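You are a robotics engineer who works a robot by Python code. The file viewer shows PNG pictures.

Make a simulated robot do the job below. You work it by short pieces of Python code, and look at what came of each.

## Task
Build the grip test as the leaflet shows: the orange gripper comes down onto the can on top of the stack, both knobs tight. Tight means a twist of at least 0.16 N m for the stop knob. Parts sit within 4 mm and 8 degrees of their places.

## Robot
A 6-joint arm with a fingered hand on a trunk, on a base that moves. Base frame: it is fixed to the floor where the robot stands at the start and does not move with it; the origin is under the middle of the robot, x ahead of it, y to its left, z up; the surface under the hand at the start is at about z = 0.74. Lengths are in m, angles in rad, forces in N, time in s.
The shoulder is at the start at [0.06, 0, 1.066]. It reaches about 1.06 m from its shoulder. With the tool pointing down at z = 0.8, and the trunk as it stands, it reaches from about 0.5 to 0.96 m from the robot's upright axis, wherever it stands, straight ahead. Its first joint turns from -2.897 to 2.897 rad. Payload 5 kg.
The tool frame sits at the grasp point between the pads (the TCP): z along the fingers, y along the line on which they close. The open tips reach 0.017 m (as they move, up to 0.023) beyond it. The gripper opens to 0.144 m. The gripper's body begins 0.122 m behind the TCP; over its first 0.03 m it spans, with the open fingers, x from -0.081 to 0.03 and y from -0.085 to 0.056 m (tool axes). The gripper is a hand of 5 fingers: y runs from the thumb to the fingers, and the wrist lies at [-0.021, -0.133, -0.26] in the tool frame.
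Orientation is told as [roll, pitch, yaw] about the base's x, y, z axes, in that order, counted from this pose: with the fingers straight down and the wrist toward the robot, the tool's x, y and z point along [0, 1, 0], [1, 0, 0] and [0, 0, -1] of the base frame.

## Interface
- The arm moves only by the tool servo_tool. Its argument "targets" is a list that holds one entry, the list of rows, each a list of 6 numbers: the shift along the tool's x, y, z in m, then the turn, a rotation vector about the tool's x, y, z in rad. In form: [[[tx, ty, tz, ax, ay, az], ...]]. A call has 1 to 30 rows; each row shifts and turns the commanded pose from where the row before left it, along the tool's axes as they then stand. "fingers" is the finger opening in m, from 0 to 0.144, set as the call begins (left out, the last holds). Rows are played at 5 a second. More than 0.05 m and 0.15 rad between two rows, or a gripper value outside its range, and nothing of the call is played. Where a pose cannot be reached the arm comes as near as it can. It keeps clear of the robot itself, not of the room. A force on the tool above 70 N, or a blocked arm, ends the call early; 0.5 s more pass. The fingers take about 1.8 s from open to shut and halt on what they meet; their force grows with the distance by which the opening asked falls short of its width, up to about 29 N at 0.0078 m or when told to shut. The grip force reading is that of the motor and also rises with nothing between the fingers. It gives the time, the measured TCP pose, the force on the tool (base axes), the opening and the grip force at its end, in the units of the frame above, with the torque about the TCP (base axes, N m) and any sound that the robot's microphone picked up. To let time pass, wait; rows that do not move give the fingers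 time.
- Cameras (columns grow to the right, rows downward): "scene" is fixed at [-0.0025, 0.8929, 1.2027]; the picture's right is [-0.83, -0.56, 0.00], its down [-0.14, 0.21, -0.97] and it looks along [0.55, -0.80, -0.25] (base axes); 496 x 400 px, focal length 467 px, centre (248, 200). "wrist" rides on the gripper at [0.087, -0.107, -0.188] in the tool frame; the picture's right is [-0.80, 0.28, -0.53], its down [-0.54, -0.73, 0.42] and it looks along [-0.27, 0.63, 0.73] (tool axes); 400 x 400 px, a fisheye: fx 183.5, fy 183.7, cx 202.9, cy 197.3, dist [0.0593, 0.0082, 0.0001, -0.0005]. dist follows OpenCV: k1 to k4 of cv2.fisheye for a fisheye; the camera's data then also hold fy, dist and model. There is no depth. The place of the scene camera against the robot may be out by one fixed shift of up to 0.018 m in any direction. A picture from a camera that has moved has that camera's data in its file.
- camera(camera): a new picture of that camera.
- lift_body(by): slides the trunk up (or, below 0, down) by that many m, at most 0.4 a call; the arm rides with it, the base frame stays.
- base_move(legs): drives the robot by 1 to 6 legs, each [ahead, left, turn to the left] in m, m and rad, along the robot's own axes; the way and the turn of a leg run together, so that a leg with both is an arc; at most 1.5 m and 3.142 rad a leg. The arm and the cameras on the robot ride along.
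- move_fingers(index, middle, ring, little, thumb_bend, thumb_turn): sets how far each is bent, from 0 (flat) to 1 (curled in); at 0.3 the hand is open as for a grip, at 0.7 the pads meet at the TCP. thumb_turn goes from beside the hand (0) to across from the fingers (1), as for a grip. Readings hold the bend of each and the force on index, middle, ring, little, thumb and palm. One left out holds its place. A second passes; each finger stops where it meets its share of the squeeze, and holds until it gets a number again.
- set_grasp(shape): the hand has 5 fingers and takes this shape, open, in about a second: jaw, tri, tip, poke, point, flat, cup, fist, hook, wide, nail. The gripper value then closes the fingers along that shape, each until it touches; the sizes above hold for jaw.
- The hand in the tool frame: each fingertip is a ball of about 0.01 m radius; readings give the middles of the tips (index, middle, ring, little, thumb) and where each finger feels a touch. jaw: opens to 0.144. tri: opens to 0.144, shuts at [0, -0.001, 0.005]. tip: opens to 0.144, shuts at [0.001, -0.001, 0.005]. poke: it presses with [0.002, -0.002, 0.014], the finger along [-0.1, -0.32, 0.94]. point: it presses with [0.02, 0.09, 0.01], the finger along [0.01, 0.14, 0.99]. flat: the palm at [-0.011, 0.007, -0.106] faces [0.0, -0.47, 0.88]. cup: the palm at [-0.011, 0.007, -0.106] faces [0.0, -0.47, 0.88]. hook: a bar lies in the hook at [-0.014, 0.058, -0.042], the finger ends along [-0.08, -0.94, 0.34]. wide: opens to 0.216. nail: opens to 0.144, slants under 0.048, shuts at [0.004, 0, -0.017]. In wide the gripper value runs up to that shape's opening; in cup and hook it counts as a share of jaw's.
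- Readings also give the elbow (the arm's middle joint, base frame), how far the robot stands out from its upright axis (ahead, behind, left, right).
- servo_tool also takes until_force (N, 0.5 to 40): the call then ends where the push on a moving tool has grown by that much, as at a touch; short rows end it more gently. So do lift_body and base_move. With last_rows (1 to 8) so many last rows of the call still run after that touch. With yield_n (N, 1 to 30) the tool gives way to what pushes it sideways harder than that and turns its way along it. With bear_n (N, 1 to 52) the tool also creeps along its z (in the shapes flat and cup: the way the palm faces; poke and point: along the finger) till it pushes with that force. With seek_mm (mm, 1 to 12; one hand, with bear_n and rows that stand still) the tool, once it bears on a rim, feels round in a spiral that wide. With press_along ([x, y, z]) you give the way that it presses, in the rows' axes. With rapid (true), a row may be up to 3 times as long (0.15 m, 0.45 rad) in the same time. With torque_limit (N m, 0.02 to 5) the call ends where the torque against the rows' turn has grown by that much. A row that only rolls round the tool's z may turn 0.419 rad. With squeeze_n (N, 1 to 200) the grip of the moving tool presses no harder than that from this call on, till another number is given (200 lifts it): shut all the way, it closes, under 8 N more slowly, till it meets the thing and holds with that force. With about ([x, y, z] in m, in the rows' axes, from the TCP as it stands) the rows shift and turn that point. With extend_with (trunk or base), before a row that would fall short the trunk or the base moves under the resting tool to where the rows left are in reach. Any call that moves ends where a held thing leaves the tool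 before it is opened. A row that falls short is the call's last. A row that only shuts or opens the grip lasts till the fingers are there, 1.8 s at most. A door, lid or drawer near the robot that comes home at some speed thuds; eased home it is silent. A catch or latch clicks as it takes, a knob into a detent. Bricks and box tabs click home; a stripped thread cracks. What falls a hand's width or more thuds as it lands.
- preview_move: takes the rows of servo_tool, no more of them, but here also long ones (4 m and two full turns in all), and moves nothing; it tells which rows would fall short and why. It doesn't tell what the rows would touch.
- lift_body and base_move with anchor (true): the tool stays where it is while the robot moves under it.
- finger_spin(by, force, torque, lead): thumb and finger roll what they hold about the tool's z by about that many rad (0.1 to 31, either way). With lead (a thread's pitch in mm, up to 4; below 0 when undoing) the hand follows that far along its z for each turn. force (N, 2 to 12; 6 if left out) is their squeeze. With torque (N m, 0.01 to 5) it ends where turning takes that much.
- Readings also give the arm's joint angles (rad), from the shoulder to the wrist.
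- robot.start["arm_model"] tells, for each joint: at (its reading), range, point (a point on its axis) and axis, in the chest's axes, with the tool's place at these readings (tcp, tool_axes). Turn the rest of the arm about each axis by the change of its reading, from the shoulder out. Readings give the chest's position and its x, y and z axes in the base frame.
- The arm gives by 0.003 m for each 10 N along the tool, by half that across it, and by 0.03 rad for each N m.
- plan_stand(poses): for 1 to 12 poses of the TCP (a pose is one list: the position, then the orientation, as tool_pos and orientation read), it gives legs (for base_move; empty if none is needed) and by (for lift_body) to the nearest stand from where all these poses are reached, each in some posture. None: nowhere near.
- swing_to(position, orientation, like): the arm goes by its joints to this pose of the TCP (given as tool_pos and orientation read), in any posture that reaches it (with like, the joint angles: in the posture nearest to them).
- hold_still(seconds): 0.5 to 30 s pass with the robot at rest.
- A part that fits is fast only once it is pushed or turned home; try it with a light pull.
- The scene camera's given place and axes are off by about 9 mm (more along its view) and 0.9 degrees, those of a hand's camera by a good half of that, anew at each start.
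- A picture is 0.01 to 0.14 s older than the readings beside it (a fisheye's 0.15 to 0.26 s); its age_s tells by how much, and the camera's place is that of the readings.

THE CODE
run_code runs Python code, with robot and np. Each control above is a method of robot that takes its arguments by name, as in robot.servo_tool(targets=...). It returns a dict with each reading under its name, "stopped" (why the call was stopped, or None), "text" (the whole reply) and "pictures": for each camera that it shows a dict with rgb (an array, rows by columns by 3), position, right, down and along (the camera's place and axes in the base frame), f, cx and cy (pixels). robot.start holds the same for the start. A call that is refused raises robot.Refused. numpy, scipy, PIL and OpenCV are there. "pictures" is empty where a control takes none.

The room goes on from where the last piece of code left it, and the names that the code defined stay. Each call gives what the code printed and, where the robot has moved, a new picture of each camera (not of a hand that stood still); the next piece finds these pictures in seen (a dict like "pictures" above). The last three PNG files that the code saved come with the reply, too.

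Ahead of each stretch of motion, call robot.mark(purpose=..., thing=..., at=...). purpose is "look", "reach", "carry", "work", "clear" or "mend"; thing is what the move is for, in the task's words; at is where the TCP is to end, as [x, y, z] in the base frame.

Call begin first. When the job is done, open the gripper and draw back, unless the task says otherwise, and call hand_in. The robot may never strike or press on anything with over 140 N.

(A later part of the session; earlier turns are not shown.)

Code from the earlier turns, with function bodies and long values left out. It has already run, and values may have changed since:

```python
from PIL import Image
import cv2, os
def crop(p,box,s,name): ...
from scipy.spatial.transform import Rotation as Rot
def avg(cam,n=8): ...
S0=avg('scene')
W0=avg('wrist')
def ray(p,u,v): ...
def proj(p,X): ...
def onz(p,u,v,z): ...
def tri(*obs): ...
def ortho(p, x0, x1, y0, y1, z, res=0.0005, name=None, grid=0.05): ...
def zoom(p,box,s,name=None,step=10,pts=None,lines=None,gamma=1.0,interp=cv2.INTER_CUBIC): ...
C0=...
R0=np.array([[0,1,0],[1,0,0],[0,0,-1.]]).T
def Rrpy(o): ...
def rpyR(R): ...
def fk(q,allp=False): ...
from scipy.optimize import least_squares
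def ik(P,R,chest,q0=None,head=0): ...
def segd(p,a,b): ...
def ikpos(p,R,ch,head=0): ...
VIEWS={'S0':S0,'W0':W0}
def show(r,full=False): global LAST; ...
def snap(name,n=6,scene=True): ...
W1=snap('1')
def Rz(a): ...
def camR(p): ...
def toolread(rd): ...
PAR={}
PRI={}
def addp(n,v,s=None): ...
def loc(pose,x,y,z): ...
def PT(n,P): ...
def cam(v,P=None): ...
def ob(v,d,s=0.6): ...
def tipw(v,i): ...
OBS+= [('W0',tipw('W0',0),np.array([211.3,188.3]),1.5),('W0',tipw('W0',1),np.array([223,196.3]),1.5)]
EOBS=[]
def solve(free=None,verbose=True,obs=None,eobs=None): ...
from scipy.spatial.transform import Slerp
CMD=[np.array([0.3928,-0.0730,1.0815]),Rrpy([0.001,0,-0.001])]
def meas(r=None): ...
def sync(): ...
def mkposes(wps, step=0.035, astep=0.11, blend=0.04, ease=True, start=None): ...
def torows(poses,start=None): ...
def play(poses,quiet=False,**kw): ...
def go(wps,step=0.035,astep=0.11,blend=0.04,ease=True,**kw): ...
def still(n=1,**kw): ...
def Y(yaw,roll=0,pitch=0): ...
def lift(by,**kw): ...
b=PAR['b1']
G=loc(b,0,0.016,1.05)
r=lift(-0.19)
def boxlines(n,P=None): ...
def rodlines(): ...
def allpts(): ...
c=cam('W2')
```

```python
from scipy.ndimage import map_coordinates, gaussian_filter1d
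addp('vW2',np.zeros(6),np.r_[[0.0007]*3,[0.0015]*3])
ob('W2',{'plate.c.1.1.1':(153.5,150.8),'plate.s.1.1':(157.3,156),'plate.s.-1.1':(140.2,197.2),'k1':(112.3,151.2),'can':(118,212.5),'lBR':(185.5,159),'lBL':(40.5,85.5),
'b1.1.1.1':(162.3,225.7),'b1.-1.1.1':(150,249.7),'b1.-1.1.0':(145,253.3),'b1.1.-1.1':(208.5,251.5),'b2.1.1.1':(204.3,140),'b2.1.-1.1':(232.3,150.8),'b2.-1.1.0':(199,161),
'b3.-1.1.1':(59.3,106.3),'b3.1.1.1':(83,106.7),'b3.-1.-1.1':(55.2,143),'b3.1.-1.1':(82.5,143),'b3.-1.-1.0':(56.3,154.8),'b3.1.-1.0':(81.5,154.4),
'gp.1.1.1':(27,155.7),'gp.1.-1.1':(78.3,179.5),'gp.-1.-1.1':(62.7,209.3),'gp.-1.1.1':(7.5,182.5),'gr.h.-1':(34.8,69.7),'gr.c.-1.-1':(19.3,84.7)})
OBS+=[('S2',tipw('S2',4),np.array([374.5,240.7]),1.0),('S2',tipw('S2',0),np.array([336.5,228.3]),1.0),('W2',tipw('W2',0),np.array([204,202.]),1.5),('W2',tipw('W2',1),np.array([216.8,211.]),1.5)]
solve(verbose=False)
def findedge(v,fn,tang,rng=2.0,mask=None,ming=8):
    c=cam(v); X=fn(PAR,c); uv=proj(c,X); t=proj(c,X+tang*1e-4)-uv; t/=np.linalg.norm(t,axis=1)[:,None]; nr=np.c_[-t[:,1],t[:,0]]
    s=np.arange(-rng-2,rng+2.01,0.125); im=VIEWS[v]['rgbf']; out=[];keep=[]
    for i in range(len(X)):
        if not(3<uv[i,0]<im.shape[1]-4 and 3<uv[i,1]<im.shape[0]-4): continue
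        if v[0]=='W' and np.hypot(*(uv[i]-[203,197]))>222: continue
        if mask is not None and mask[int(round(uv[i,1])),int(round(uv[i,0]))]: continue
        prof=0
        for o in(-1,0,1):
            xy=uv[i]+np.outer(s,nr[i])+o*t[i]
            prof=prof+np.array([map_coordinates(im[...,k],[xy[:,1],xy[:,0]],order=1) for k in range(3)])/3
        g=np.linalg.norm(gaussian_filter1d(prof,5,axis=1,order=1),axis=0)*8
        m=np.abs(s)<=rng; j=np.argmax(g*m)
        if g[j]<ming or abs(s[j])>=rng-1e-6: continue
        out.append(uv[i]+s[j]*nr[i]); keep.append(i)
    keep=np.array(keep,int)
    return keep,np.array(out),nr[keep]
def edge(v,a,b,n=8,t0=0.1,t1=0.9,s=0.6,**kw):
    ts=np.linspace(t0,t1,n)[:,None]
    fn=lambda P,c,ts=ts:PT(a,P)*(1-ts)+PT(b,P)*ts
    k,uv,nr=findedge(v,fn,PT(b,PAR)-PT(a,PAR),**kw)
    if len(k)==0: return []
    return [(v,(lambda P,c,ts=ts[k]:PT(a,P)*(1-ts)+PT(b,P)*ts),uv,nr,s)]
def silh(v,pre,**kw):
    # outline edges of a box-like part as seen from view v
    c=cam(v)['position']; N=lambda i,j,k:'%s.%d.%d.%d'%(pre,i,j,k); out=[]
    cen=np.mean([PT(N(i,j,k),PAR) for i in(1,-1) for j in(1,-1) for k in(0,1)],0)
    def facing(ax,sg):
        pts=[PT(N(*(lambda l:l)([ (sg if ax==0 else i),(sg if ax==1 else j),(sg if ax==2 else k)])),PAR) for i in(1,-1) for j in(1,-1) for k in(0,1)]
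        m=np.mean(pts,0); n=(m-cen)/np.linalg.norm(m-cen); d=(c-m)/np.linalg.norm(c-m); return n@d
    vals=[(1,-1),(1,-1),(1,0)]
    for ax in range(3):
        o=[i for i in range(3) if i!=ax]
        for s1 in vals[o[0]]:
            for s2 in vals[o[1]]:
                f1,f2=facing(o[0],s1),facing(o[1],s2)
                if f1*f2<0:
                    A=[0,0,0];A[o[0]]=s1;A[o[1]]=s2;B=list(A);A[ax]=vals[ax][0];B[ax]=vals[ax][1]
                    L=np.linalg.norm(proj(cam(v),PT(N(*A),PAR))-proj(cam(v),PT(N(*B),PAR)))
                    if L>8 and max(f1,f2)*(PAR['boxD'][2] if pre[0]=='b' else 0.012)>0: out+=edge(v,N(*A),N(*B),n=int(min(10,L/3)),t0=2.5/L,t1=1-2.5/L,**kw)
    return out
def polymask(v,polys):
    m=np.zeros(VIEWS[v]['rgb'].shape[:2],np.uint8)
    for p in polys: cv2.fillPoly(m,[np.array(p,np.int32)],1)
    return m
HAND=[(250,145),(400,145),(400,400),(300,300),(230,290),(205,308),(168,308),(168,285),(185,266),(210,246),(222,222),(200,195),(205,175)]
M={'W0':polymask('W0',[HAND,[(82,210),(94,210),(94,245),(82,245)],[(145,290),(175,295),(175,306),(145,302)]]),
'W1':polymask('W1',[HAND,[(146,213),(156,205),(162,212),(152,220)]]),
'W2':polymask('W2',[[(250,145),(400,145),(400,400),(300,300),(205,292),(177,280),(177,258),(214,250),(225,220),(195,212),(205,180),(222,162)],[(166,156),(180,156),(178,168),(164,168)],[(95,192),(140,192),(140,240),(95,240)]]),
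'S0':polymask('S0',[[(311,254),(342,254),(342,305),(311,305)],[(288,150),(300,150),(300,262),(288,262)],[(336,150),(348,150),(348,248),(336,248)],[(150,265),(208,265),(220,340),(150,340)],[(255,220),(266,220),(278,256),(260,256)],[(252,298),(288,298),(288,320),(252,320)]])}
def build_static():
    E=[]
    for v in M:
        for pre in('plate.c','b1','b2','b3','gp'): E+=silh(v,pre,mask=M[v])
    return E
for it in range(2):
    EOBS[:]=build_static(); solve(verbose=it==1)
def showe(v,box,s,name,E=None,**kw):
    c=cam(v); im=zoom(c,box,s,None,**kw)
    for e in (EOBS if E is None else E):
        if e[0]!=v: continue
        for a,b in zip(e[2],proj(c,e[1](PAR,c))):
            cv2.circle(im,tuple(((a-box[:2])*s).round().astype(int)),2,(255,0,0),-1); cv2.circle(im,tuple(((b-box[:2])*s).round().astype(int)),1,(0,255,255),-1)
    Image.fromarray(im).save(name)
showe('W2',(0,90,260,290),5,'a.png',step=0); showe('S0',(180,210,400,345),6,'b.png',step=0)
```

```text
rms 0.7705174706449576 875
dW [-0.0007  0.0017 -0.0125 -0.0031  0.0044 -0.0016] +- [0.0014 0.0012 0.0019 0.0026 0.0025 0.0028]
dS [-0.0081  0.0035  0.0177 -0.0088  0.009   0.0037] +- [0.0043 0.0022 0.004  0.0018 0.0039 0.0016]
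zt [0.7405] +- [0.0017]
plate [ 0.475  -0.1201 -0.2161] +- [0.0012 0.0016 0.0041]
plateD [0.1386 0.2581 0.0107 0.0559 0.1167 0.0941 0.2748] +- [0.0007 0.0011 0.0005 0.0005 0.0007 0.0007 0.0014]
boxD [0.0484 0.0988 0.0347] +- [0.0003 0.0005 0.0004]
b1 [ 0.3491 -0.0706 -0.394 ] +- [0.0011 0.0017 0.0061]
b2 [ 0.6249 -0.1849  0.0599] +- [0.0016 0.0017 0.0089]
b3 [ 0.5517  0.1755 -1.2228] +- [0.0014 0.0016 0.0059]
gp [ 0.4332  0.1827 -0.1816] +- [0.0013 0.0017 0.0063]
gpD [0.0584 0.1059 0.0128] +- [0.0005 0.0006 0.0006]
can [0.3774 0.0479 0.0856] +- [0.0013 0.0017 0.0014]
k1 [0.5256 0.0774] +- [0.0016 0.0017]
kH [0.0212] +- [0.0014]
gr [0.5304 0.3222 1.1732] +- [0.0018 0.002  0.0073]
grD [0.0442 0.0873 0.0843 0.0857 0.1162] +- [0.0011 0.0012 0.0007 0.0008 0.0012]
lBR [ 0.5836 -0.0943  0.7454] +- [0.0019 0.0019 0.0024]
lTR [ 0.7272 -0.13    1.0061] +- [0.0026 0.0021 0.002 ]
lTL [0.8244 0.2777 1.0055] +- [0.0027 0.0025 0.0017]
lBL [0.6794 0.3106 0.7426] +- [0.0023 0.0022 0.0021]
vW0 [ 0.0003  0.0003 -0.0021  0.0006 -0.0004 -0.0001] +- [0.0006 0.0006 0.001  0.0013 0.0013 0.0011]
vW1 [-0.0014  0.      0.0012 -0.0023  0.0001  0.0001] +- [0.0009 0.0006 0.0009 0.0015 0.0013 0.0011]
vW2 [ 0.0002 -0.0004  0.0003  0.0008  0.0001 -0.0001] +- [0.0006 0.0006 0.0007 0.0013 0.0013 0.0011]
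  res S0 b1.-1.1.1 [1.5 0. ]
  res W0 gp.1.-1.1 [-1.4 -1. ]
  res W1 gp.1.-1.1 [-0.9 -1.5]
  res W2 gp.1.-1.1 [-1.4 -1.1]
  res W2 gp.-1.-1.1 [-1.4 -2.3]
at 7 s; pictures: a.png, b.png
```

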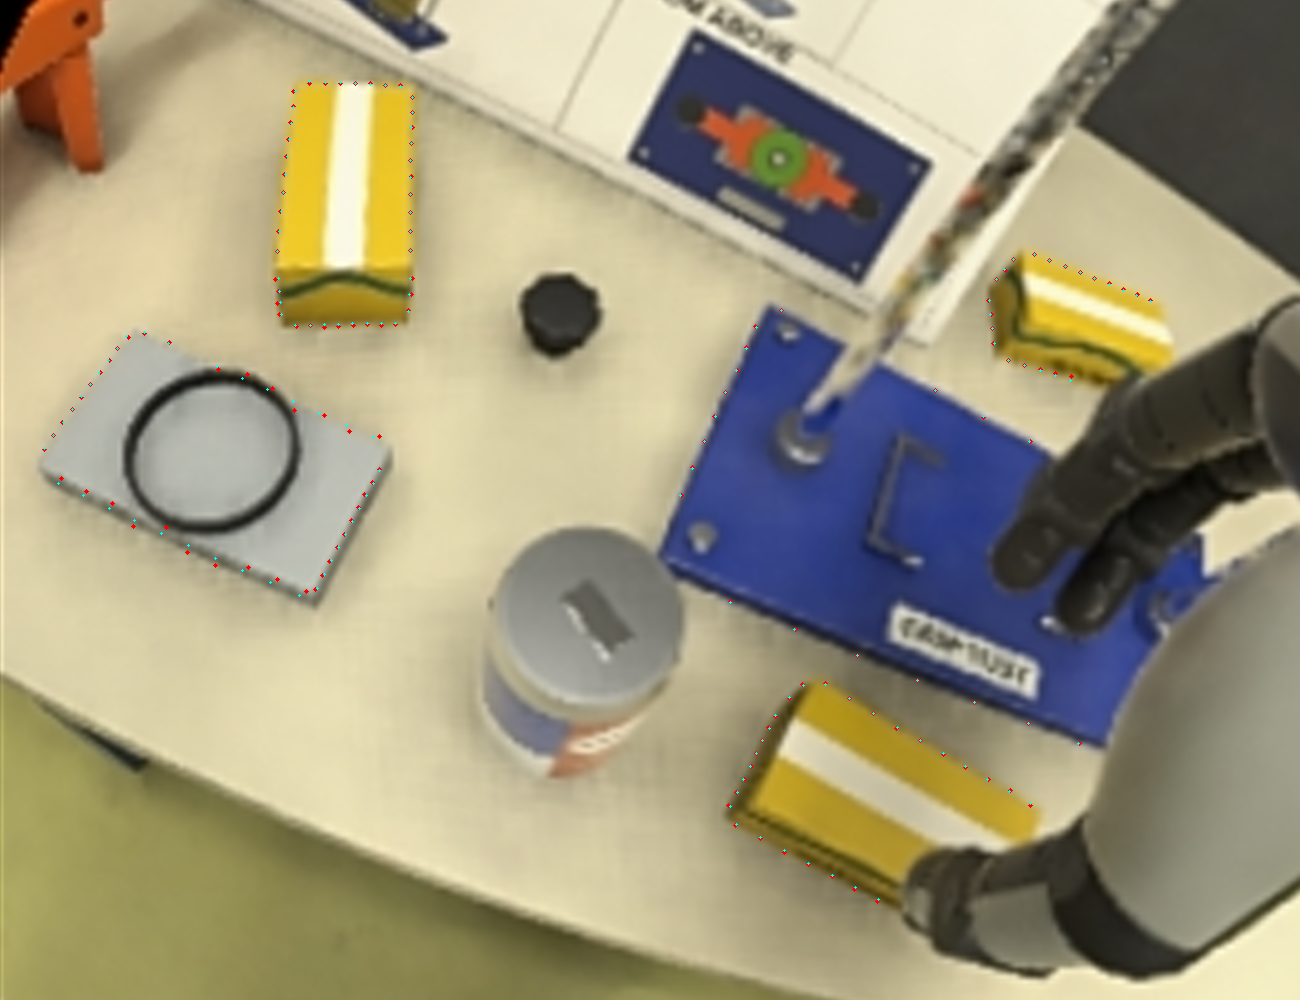

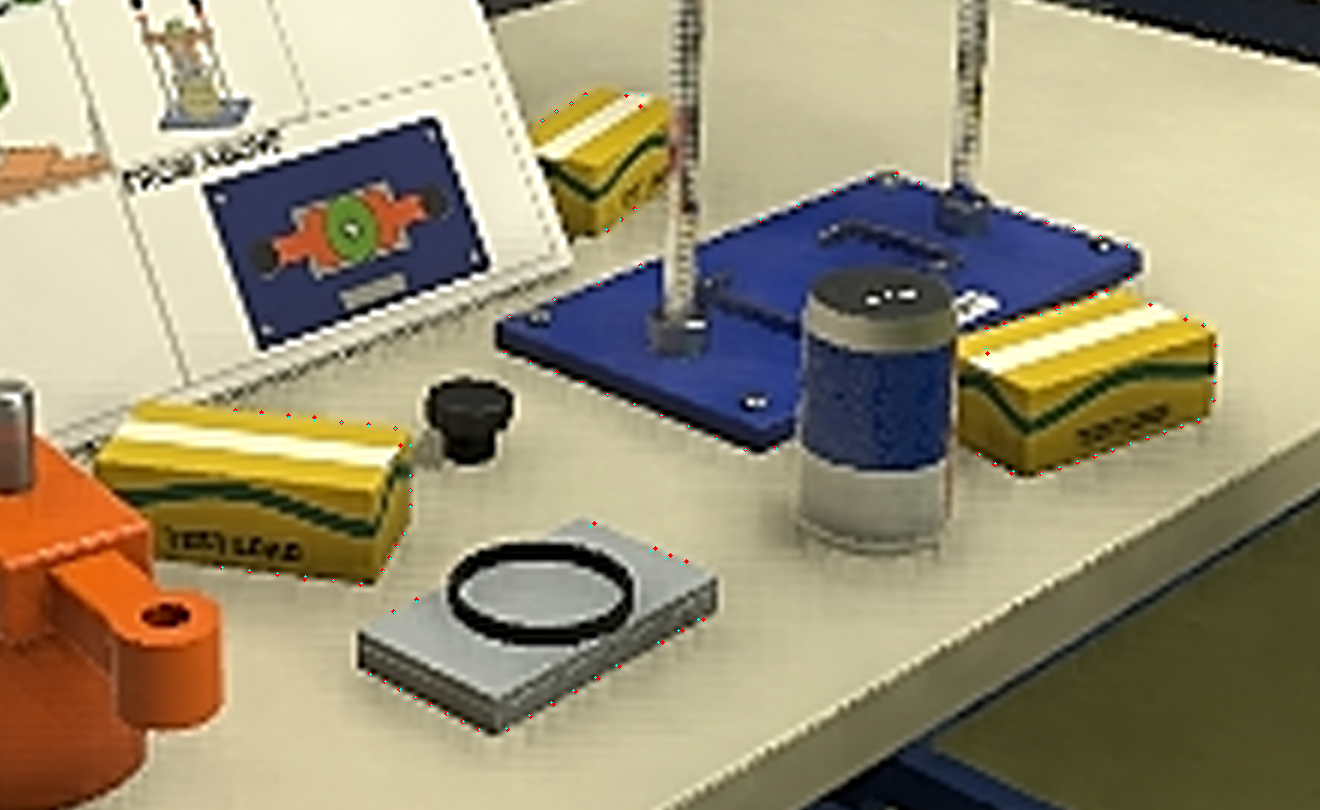

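```python
PRI['dW']=(np.zeros(6),np.r_[0.004,0.004,0.008,[0.006]*3])
def build_static():
    E=[]
    for v in M:
        for pre in('plate.c','b1','b2','b3'): E+=silh(v,pre,mask=M[v])
    return E
EOBS[:]=build_static(); solve(verbose=False); print({k:PAR[k].round(4) for k in('dW','zt','b1','plate')})
b=PAR['b1']; zt=PAR['zt'][0]
G=loc(b,0,0.016,zt+0.028); print(G)
r=go([(G,Y(b[2]))],step=0.025)
r=still(1,fingers=0.0,squeeze_n=10); print(r['fingertips'],r['bend'])
W3=snap('3')
```

```text
{'dW': array([-0.0014,  0.0015, -0.0127, -0.0035,  0.0052, -0.0004]), 'zt': array([0.7408]), 'b1': array([ 0.349 , -0.0698, -0.3967]), 'plate': array([ 0.4747, -0.1195, -0.2168])}
[ 0.35521571 -0.05508826  0.7688366 ]
t 8.4 pos [0.3551, -0.056, 0.7683] ori [0.002, -0.001, -0.392] F [-1.2, -0.1, -0.4] T [0.02, -0.01, 0.01] w 0.0781 gf 0.0 stopped None
   q [0.389, -0.199, 0.0, 2.381, -0.089, 0.361, -0.089] chest [-0.1393, 0.0992, 0.8788] ff [0.0, 0.0, 0.0, 0.0, 0.0, 0.0]
   err mm [-0.1 -0.9 -0.5] rot [ 0.001 -0.002  0.005] rows 5
   >> ["joints allow a turn about the tool's z of: [0.0, 0.0]"]
t 10.5 pos [0.3553, -0.0561, 0.7683] ori [0.002, -0.003, -0.392] F [-0.4, 0.1, 0.8] T [0.0, -0.01, -0.01] w 0.0445 gf 10.1 stopped None
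   q [0.389, -0.199, 0.0, 2.381, -0.091, 0.358, -0.087] chest [-0.1393, 0.0992, 0.8788] ff [4.8, 4.6, 0.0, 0.0, 9.2, 0.0]
   err mm [ 0.1 -1.  -0.5] rot [ 0.001 -0.004  0.005] rows 1
   >> ['mean force: [0.06, -0.13, 0.24]', 'touch: [[0.0118, 0.023, 0.0061], [-0.0118, 0.0226, 0.005], -, -, [-0.0001, -0.0267, 0.0046]]', "joints allow a turn about the tool's z of: [0.0, 0.0]"]
[[0.0118, 0.031, 0.0059], [-0.0133, 0.0315, 0.005], [-0.0352, -0.0098, -0.086], [-0.0505, -0.0097, -0.0951], [-0.0003, -0.0362, 0.0039]] [0.58, 0.58, 0.99, 1.0, 0.57, 1.0]
wrist noise 5.640860442510711
scene noise 0.40666582661290324
at 11 s; pictures: scene, wrist
```

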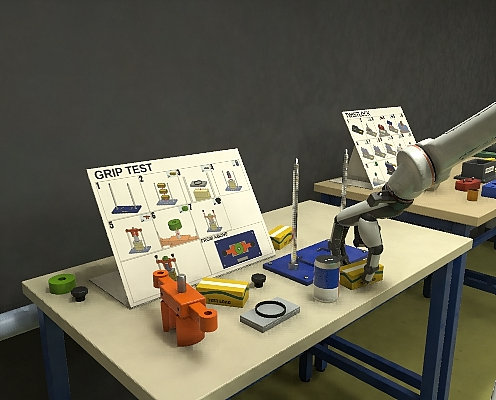

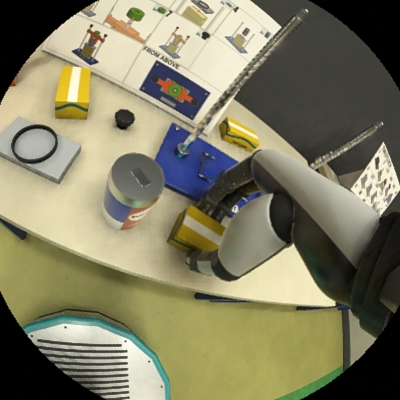

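```python
addp('vW3',np.zeros(6),np.r_[[0.0007]*3,[0.0015]*3])
c=cam('W3')
zoom(c,(140,100,290,290),7,'a.png',pts=allpts())
zoom(c,(0,50,170,240),6,'b.png',pts=allpts())
zoom(c,(260,0,400,180),7,'c.png',pts=allpts())
```

```text
at 11 s; pictures: a.png, b.png, c.png
```

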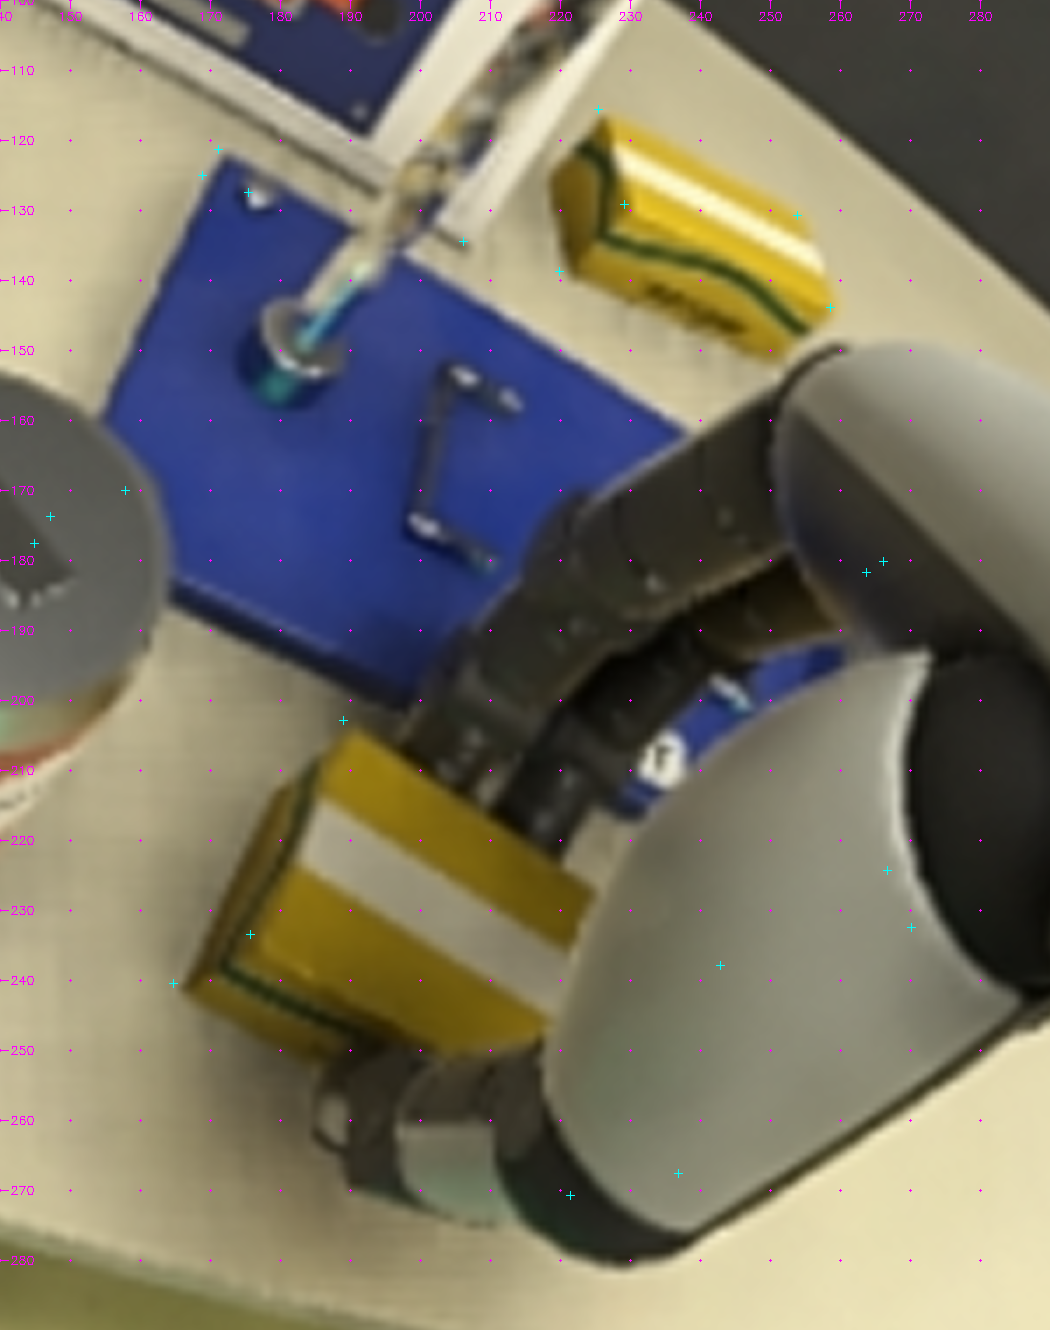

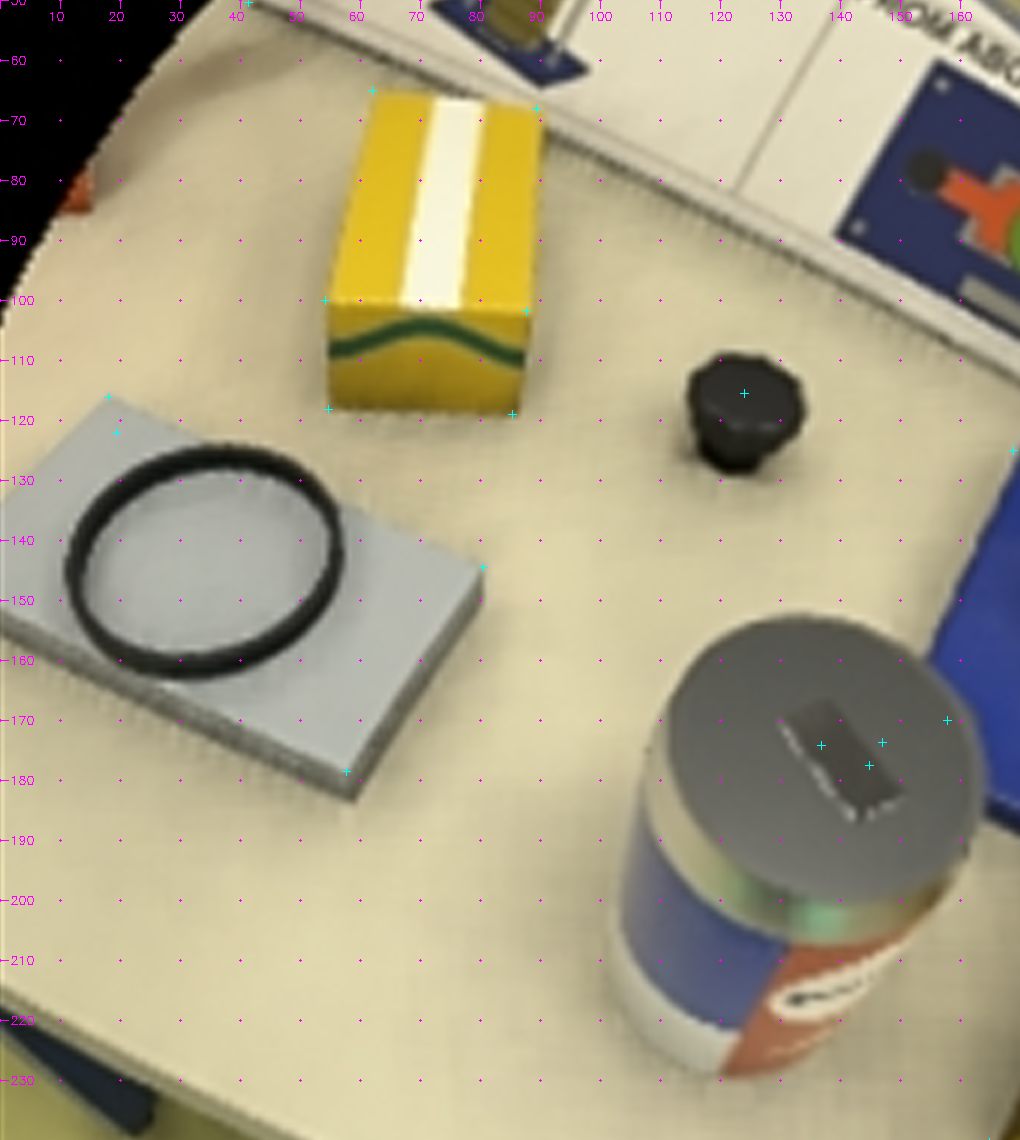

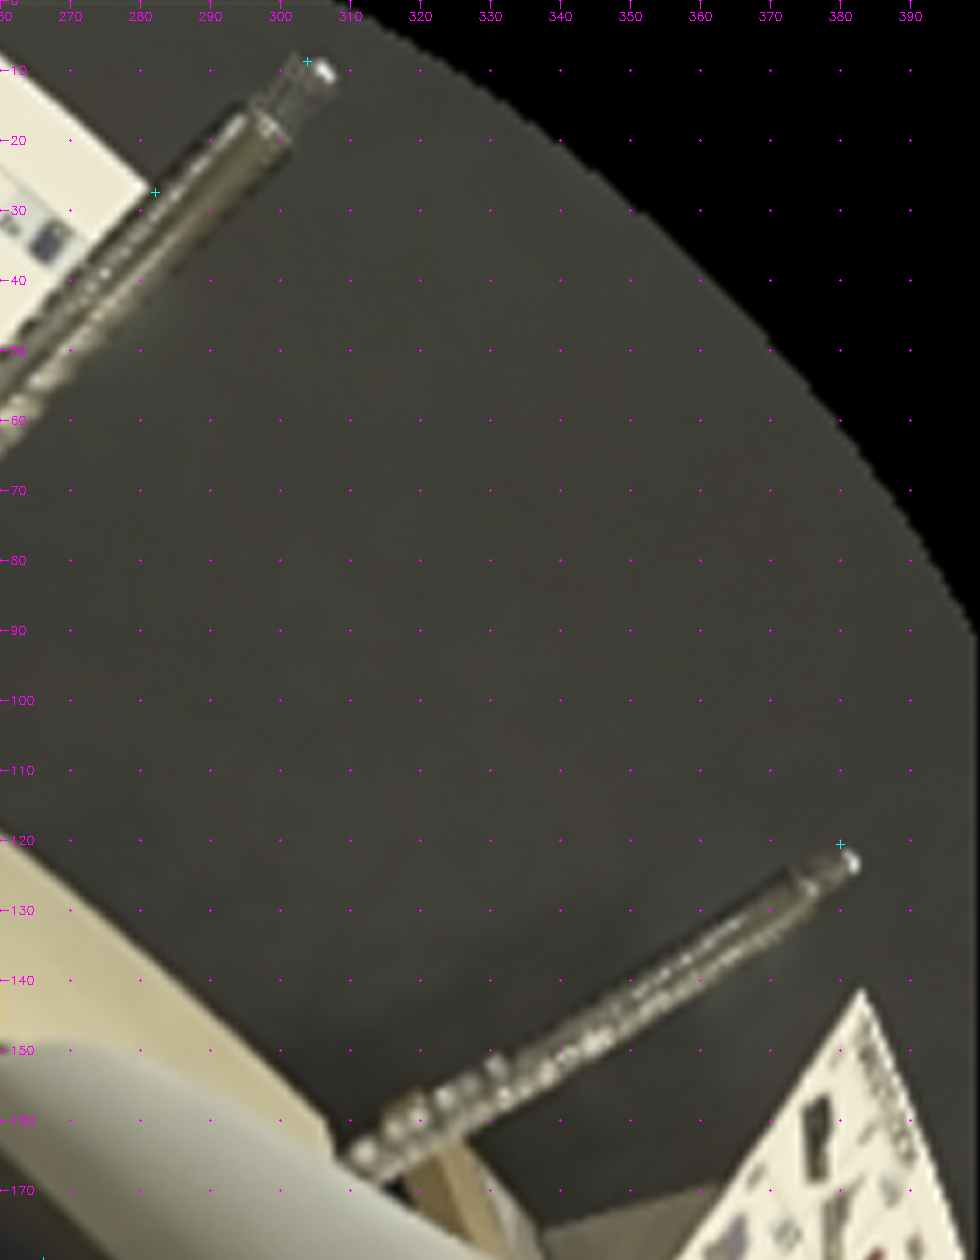

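```python
ob('W3',{'plate.c.1.1.1':(172,121.8),'plate.s.1.1':(176.3,128),'k1':(124.3,115.5),'can':(137,175.5),'lTR':(282.3,27.3),'plate.rod.1':(304.7,9),'plate.rod.-1':(381,121.7),
'b2.1.1.1':(226.3,116),'b2.-1.1.0':(221.7,139.5),'b3.-1.1.1':(62.3,65.3),'b3.1.1.1':(90.5,68),'b3.-1.-1.1':(54.3,100),'b3.1.-1.1':(88.3,102),'b3.-1.-1.0':(55,118),'b3.1.-1.0':(86.7,119),
'gp.1.1.1':(18,116),'gp.1.-1.1':(80.5,145),'gp.-1.-1.1':(57.7,178.3),'gp.-1.-1.0':(59,183.8),'gp.1.-1.0':(80.5,150)})
M['W3']=polymask('W3',[[(250,145),(400,145),(400,400),(300,300),(205,292),(160,260),(160,235),(186,203),(200,198),(222,165)],[(186,130),(202,130),(198,142),(184,142)],[(100,148),(170,148),(170,240),(100,240)]])
def build_static():
    E=[]
    for v in M:
        for pre in STAT.get(v,('plate.c','b1','b2','b3')): E+=silh(v,pre,mask=M[v])
    return E
STAT={'W3':('plate.c','b2','b3')}
for it in range(2):
    EOBS[:]=build_static(); solve(verbose=it==1)
def inplate(X): return Rz(-PAR['plate'][2])@(X-np.r_[PAR['plate'][:2],PAR['zt'][0]])
zp=PAR['zt'][0]+PAR['plateD'][2]
for v,uv in [('W0',(106.5,251.3)),('W0',(92.3,266.7)),('W0',(123.7,294)),('W0',(136.7,277)),('W0',(112.8,257)),('W0',(99.3,273)),('W3',(204.3,153)),('W3',(199.7,174)),('W3',(214,158)),('W3',(210,181)),('W2',(180.3,177.3)),('W2',(174.5,197.3))]:
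    print(v,inplate(onz(cam(v),*uv,zp+0.003)).round(4))
ms=[(toolread(VIEWS[v]['rd']),VIEWS[v]) for v in VIEWS if v[0]=='W']
print(np.array([R_.T@(w['position']-P_) for (P_,R_),w in ms]).round(4))
```

```text
rms 0.6123573736994692 889
dW [-0.0021  0.0012 -0.0127 -0.0035  0.0055 -0.0012] +- [0.0014 0.0011 0.0018 0.0026 0.0023 0.0028]
dS [-0.0053  0.0026  0.0175 -0.0091  0.0068  0.0042] +- [0.0043 0.0021 0.0035 0.0018 0.004  0.0016]
zt [0.7415] +- [0.0016]
plate [ 0.4745 -0.1193 -0.217 ] +- [0.0012 0.0016 0.0042]
plateD [0.1384 0.2575 0.0106 0.0558 0.1165 0.0944 0.2741] +- [0.0007 0.001  0.0005 0.0005 0.0006 0.0005 0.0011]
boxD [0.0487 0.0987 0.0346] +- [0.0003 0.0004 0.0003]
b1 [ 0.3489 -0.0696 -0.3963] +- [0.0011 0.0017 0.0062]
b2 [ 0.6243 -0.1844  0.0626] +- [0.0015 0.0017 0.0086]
b3 [ 0.5513  0.1755 -1.2236] +- [0.0014 0.0015 0.0051]
gp [ 0.4322  0.1812 -0.1845] +- [0.0013 0.0016 0.0058]
gpD [0.0591 0.108  0.0117] +- [0.0006 0.0007 0.0006]
can [0.377 0.049 0.085] +- [0.0012 0.0017 0.0013]
k1 [0.525  0.0781] +- [0.0016 0.0016]
kH [0.0214] +- [0.0012]
gr [0.5299 0.3218 1.1744] +- [0.0017 0.0018 0.0074]
grD [0.0441 0.0873 0.0841 0.0854 0.116 ] +- [0.0011 0.0012 0.0007 0.0008 0.0012]
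lBR [ 0.5831 -0.0936  0.7463] +- [0.0019 0.0019 0.0023]
lTR [ 0.7268 -0.1284  1.0065] +- [0.0024 0.002  0.0016]
lTL [0.8234 0.2778 1.0062] +- [0.0026 0.0024 0.0017]
lBL [0.6791 0.3102 0.7432] +- [0.0023 0.002  0.0021]
vW0 [ 0.0001  0.0002 -0.0015  0.0003  0.0002  0.0001] +- [0.0006 0.0006 0.0009 0.0012 0.0013 0.0011]
vW1 [-0.0011 -0.      0.0012 -0.0024  0.     -0.0005] +- [0.0008 0.0006 0.0009 0.0015 0.0013 0.0011]
vW2 [ 0.0001 -0.0006  0.0004  0.0004 -0.0003 -0.0009] +- [0.0005 0.0006 0.0006 0.0012 0.0013 0.0011]
vW3 [ 0.0005  0.0002 -0.0003  0.0005 -0.0003  0.0013] +- [0.0006 0.0006 0.0006 0.0012 0.0013 0.0013]
W0 [0.0291 0.0536 0.0136]
W0 [-0.0271  0.0538  0.0136]
W0 [-0.0281 -0.0539  0.0136]
W0 [ 0.0303 -0.0537  0.0136]
W0 [0.0292 0.0308 0.0136]
W0 [-0.027   0.0296  0.0136]
W3 [0.0304 0.05   0.0136]
W3 [-0.0239  0.0507  0.0136]
W3 [0.0323 0.0279 0.0136]
W3 [-0.0269  0.0292  0.0136]
W2 [0.0315 0.0513 0.0136]
W2 [-0.0235  0.0518  0.0136]
[[ 0.088  -0.1073 -0.1896]
 [ 0.0893 -0.1077 -0.1885]
 [ 0.0879 -0.1086 -0.1881]
 [ 0.0865 -0.1075 -0.1896]]
at 11 s; pictures: none, as the robot has not moved
```

```python
MP=np.array([0.0874,-0.1074,-0.1884])
MR=Rot.from_matrix(np.array([R_.T@camR(w) for (P_,R_),w in ms])).mean().as_matrix()
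def toolv(name,P=None):
    P=PAR if P is None else P
    v='W'+name;p=VIEWS[v]
    if 'R_' not in p: p['R_']=camR(p)
    pos=p['position'];R=p['R_']
    if 'v'+v in P: e=P['v'+v]; pos=pos+e[:3]; R=Rot.from_rotvec(e[3:]).as_matrix()@R
    Rt=R@MR.T; return pos-Rt@MP,Rt
_PT=PT
def objpose(h,name,P=None):
    P=PAR if P is None else P
    Pt,Rt=toolv(name,P); e=P[h]
    return Pt+Rt@e[:3],Rt@Rot.from_rotvec(e[3:]).as_matrix()@R0.T
def PT(n,P):
    # 'hN@view@dims.i.j.k': corner of a held block (origin = bottom centre)
    if isinstance(n,str) and n[0]=='h':
        a=n.split('.');h,name,dn=a[0].split('@');D=P[dn];o,R=objpose(h,name,P)
        return o+R@np.array([int(a[1])*D[0]/2,int(a[2])*D[1]/2,int(a[3])*D[2]])
    return _PT(n,P)
def newview(name,n=6):
    snap(name,n); addp('vW'+name,np.zeros(6),np.r_[[0.0007]*3,[0.0015]*3])
robot.mark(purpose='carry',thing='first box',at=[0.48,-0.104,0.779])
pl=PAR['plate']; zt=PAR['zt'][0]
Gp=loc(pl,0.002,0.016,CMD[0][2]+0.0106+0.013)
r=go([(CMD[0]+[0.003,0,0.042],CMD[1]),(Gp+[-0.01,0.002,0.018],Y(pl[2])),(Gp,Y(pl[2]))],step=0.025,blend=0.02)
print(r['fingertips'])
newview('4')
addp('h1',[-0.016,-0.002,0.027,0,0,0],np.r_[0.003,0.002,0.003,0.08,0.08,0.05])
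zoom(cam('W4'),(120,130,270,290),7,'a.png',lines=boxlines('h1@4@boxD')+boxlines('plate'))
zoom(cam('S4'),(250,130,400,300),6,'b.png',lines=boxlines('h1@4@boxD'))
```

```text
t 12.1 pos [0.4036, -0.0768, 0.8113] ori [-0.005, 0.006, -0.32] F [0.1, 0.1, -0.7] T [0.01, -0.02, -0.01] w 0.0239 gf 0.0 stopped stopped in row 6: the held thing left the tool; the commanded pose is now the measured one
   q [0.407, -0.099, 0.0, 2.169, -0.014, 0.506, -0.304] chest [-0.1394, 0.0993, 0.8788] ff [0.0, 0.1, 0.1, 0.0, 0.1, 0.0]
   err mm [-76.3  27.3  18.9] rot [-0.003  0.007 -0.103] rows 9
   >> ["joints allow a turn about the tool's z of: [0.0, 0.0]", 'stopped in row 6: the held thing left the tool; the commanded pose is now the measured one']
[[0.0135, 0.0216, 0.0051], [-0.0132, 0.0218, 0.0054], [-0.0352, -0.0106, -0.0789], [-0.0503, -0.0123, -0.0883], [0.0006, -0.0235, 0.0049]]
wrist noise 6.400304285546113
scene noise 0.4084005376344086
at 13 s; pictures: scene, wrist, a.png, b.png
```

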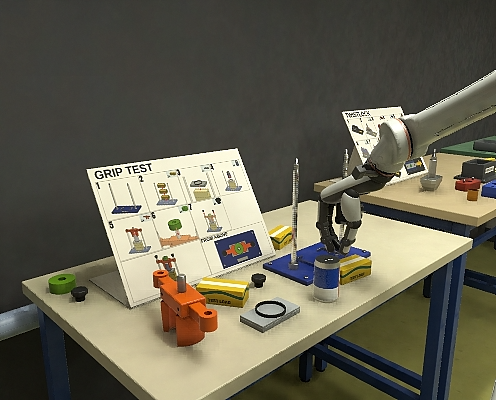

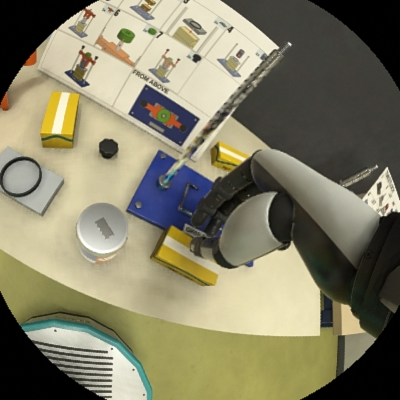

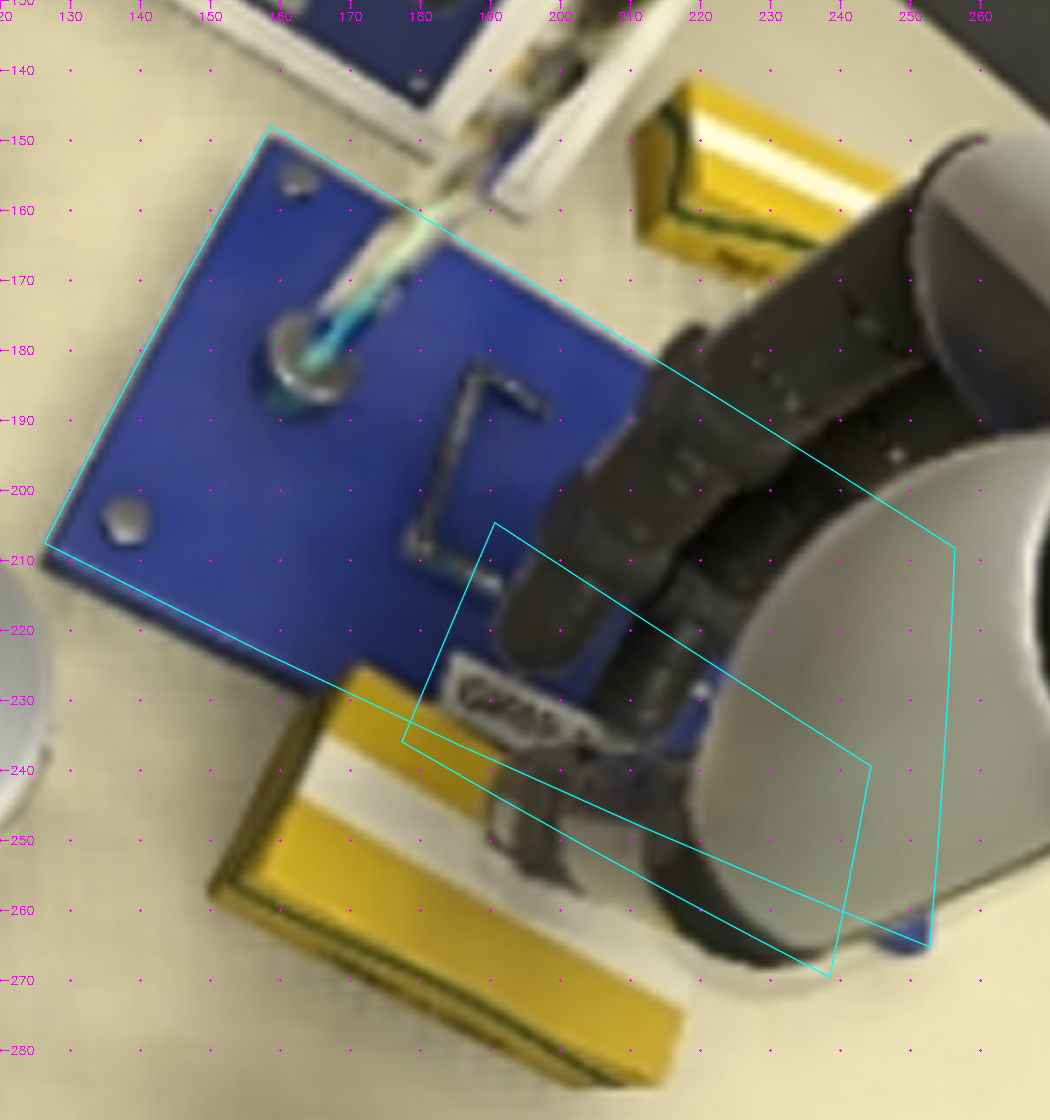

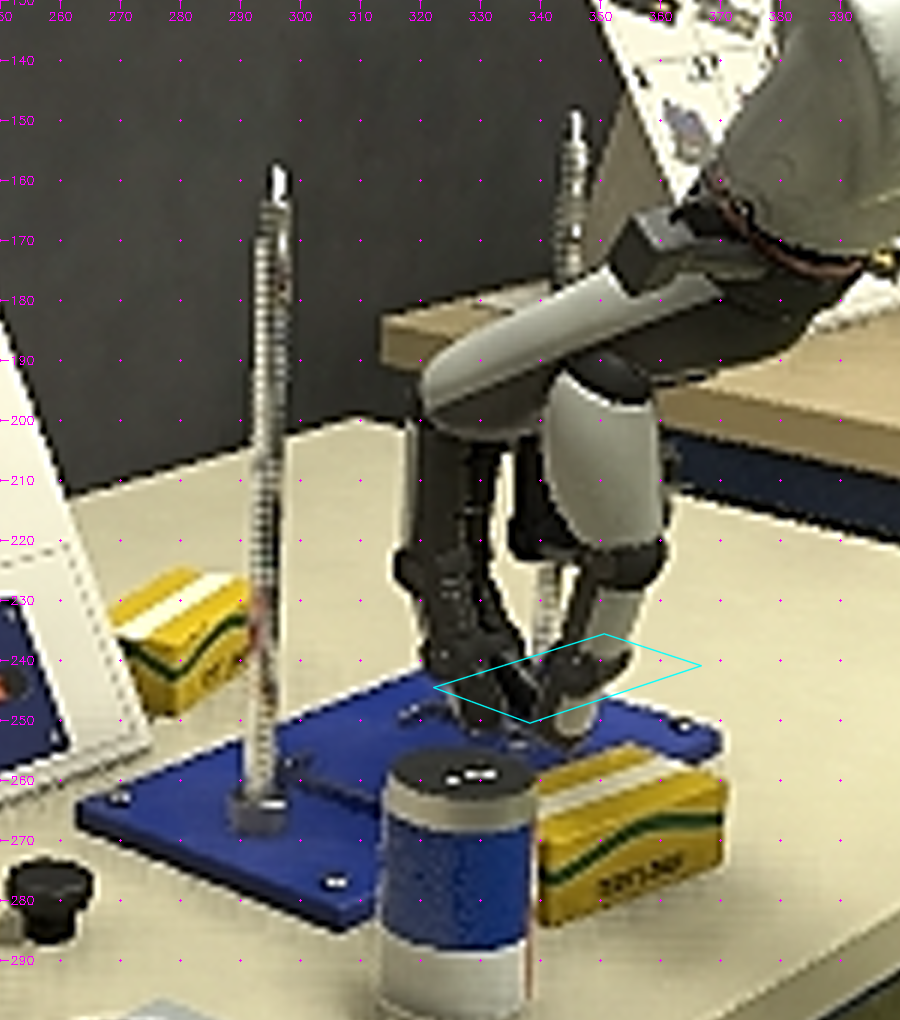

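```python
print(LAST['text'])
_PT2=PT
def PT(n,P):
    # 'fN@dims.i.j.k': corner of a free block with 6-dof world pose (origin = bottom centre)
    if isinstance(n,str) and n[0]=='f':
        a=n.split('.');h,dn=a[0].split('@');D=P[dn];e=P[h]
        return e[:3]+Rot.from_euler('xyz',e[3:]).as_matrix()@np.array([int(a[1])*D[0]/2,int(a[2])*D[1]/2,int(a[3])*D[2]])
    return _PT2(n,P)
del PAR['h1'],PRI['h1']
addp('f1',[0.375,-0.085,0.742,0,0,-0.3])
ob('W4',{'plate.c.1.1.1':(158.7,149.3),'plate.s.1.1':(162.5,155.7),'plate.s.-1.1':(138,204.3),'plate.c.-1.1.1':(126.7,208),'plate.c.-1.1.0':(125.7,211.3),'b2.1.1.1':(218.5,141),'b2.-1.1.0':(211,164.5),
 'f1@boxD.1.1.1':(171,224.7),'f1@boxD.-1.1.1':(156.3,253.3),'f1@boxD.-1.1.0':(149.5,257.5),'f1@boxD.-1.-1.1':(214.3,285)})
ob('S4',{'f1@boxD.-1.-1.1':(371,260.3),'f1@boxD.1.-1.1':(355,253.7),'f1@boxD.-1.-1.0':(370.5,273.5),'f1@boxD.-1.1.0':(340.5,284.5)})
M['W4']=polymask('W4',[[(250,145),(400,145),(400,400),(300,300),(225,275),(212,268),(186,250),(186,215),(200,190),(215,172)],[(172,152),(190,152),(190,170),(172,170)],[(160,222),(260,222),(260,300),(160,300)]]); STAT['W4']=('plate.c','b2','b3')
solve(free=['f1','vW4'])
for it in range(2):
    Ef=silh('W4','f1@boxD',mask=polymask('W4',[[(186,215),(260,215),(260,272),(212,272),(186,250)]]))+silh('S4','f1@boxD',mask=polymask('S4',[[(310,254),(341,254),(341,305),(310,305)],[(325,240),(350,240),(350,257),(325,257)]]))
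    EOBS[:]=build_static()+Ef
    solve(free=['f1','vW4'],verbose=it==1)
showe('W4',(120,130,270,300),7,'a.png',lines=boxlines('f1@boxD'))
showe('S4',(310,230,400,300),12,'b.png',lines=boxlines('f1@boxD'))
print([inplate(PT('f1@boxD.%d.%d.0'%(i,j),PAR)).round(4) for i in(1,-1) for j in(1,-1)])
```

```text
t: 12.1
tool_pos: [0.4036, -0.0768, 0.8113]
orientation: [-0.005, 0.006, -0.32]
ft_force: [0.1, 0.1, -0.7]
ft_torque: [0.01, -0.02, -0.01]
width: 0.0239
gripper_force: 0.0
shape: tri
bend: [0.63, 0.63, 0.95, 0.96, 0.64, 1.0]
finger forces: [0.0, 0.1, 0.1, 0.0, 0.1, 0.0]
fingertips: [[0.0135, 0.0216, 0.0051], [-0.0132, 0.0218, 0.0054], [-0.0352, -0.0106, -0.0789], [-0.0503, -0.0123, -0.0883], [0.0006, -0.0235, 0.0049]]
joint angles: [0.407, -0.099, 0.0, 2.169, -0.014, 0.506, -0.304]
elbow: [-0.0758, 0.0986, 1.2354]
joints allow a turn about the tool's z of: [0.0, 0.0]
trunk travel left (down, up): [-0.287, 0.303]
robot x, y, heading: [-0.1422, 0.0986, -0.001]
stands out: [0.616, 0.319, 0.319, 0.319]
chest position: [-0.1394, 0.0993, 0.8788]
chest axes: [[1.0, -0.0017, -0.0004], [0.0017, 1.0, -0.0001], [0.0004, 0.0001, 1.0]]
stopped in row 6: the held thing left the tool; the commanded pose is now the measured one
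rms 0.6057969783251765 869
f1 [ 0.3788 -0.0807  0.7416 -0.0122 -0.005  -0.354 ] +- [0.0008 0.0013 0.0013 0.0187 0.0244 0.0108]
vW4 [ 0.0007  0.0007  0.0004  0.0004 -0.0011  0.0008] +- [0.0006 0.0005 0.0007 0.0014 0.0015 0.0015]
rms 0.5917872486953639 999
f1 [ 3.786e-01 -8.090e-02  7.412e-01 -1.140e-02  4.000e-04 -3.530e-01] +- [0.0004 0.0005 0.0006 0.0111 0.0154 0.0068]
vW4 [ 0.001   0.0006  0.0004 -0.0001 -0.0019 -0.0001] +- [0.0005 0.0004 0.0005 0.0011 0.0016 0.001 ]
[array([-0.0711,  0.0624, -0.0009]), array([-0.0845, -0.0354,  0.0003]), array([-0.1193,  0.069 , -0.0008]), array([-0.1327, -0.0288,  0.0003])]
at 13 s; pictures: a.png, b.png
```

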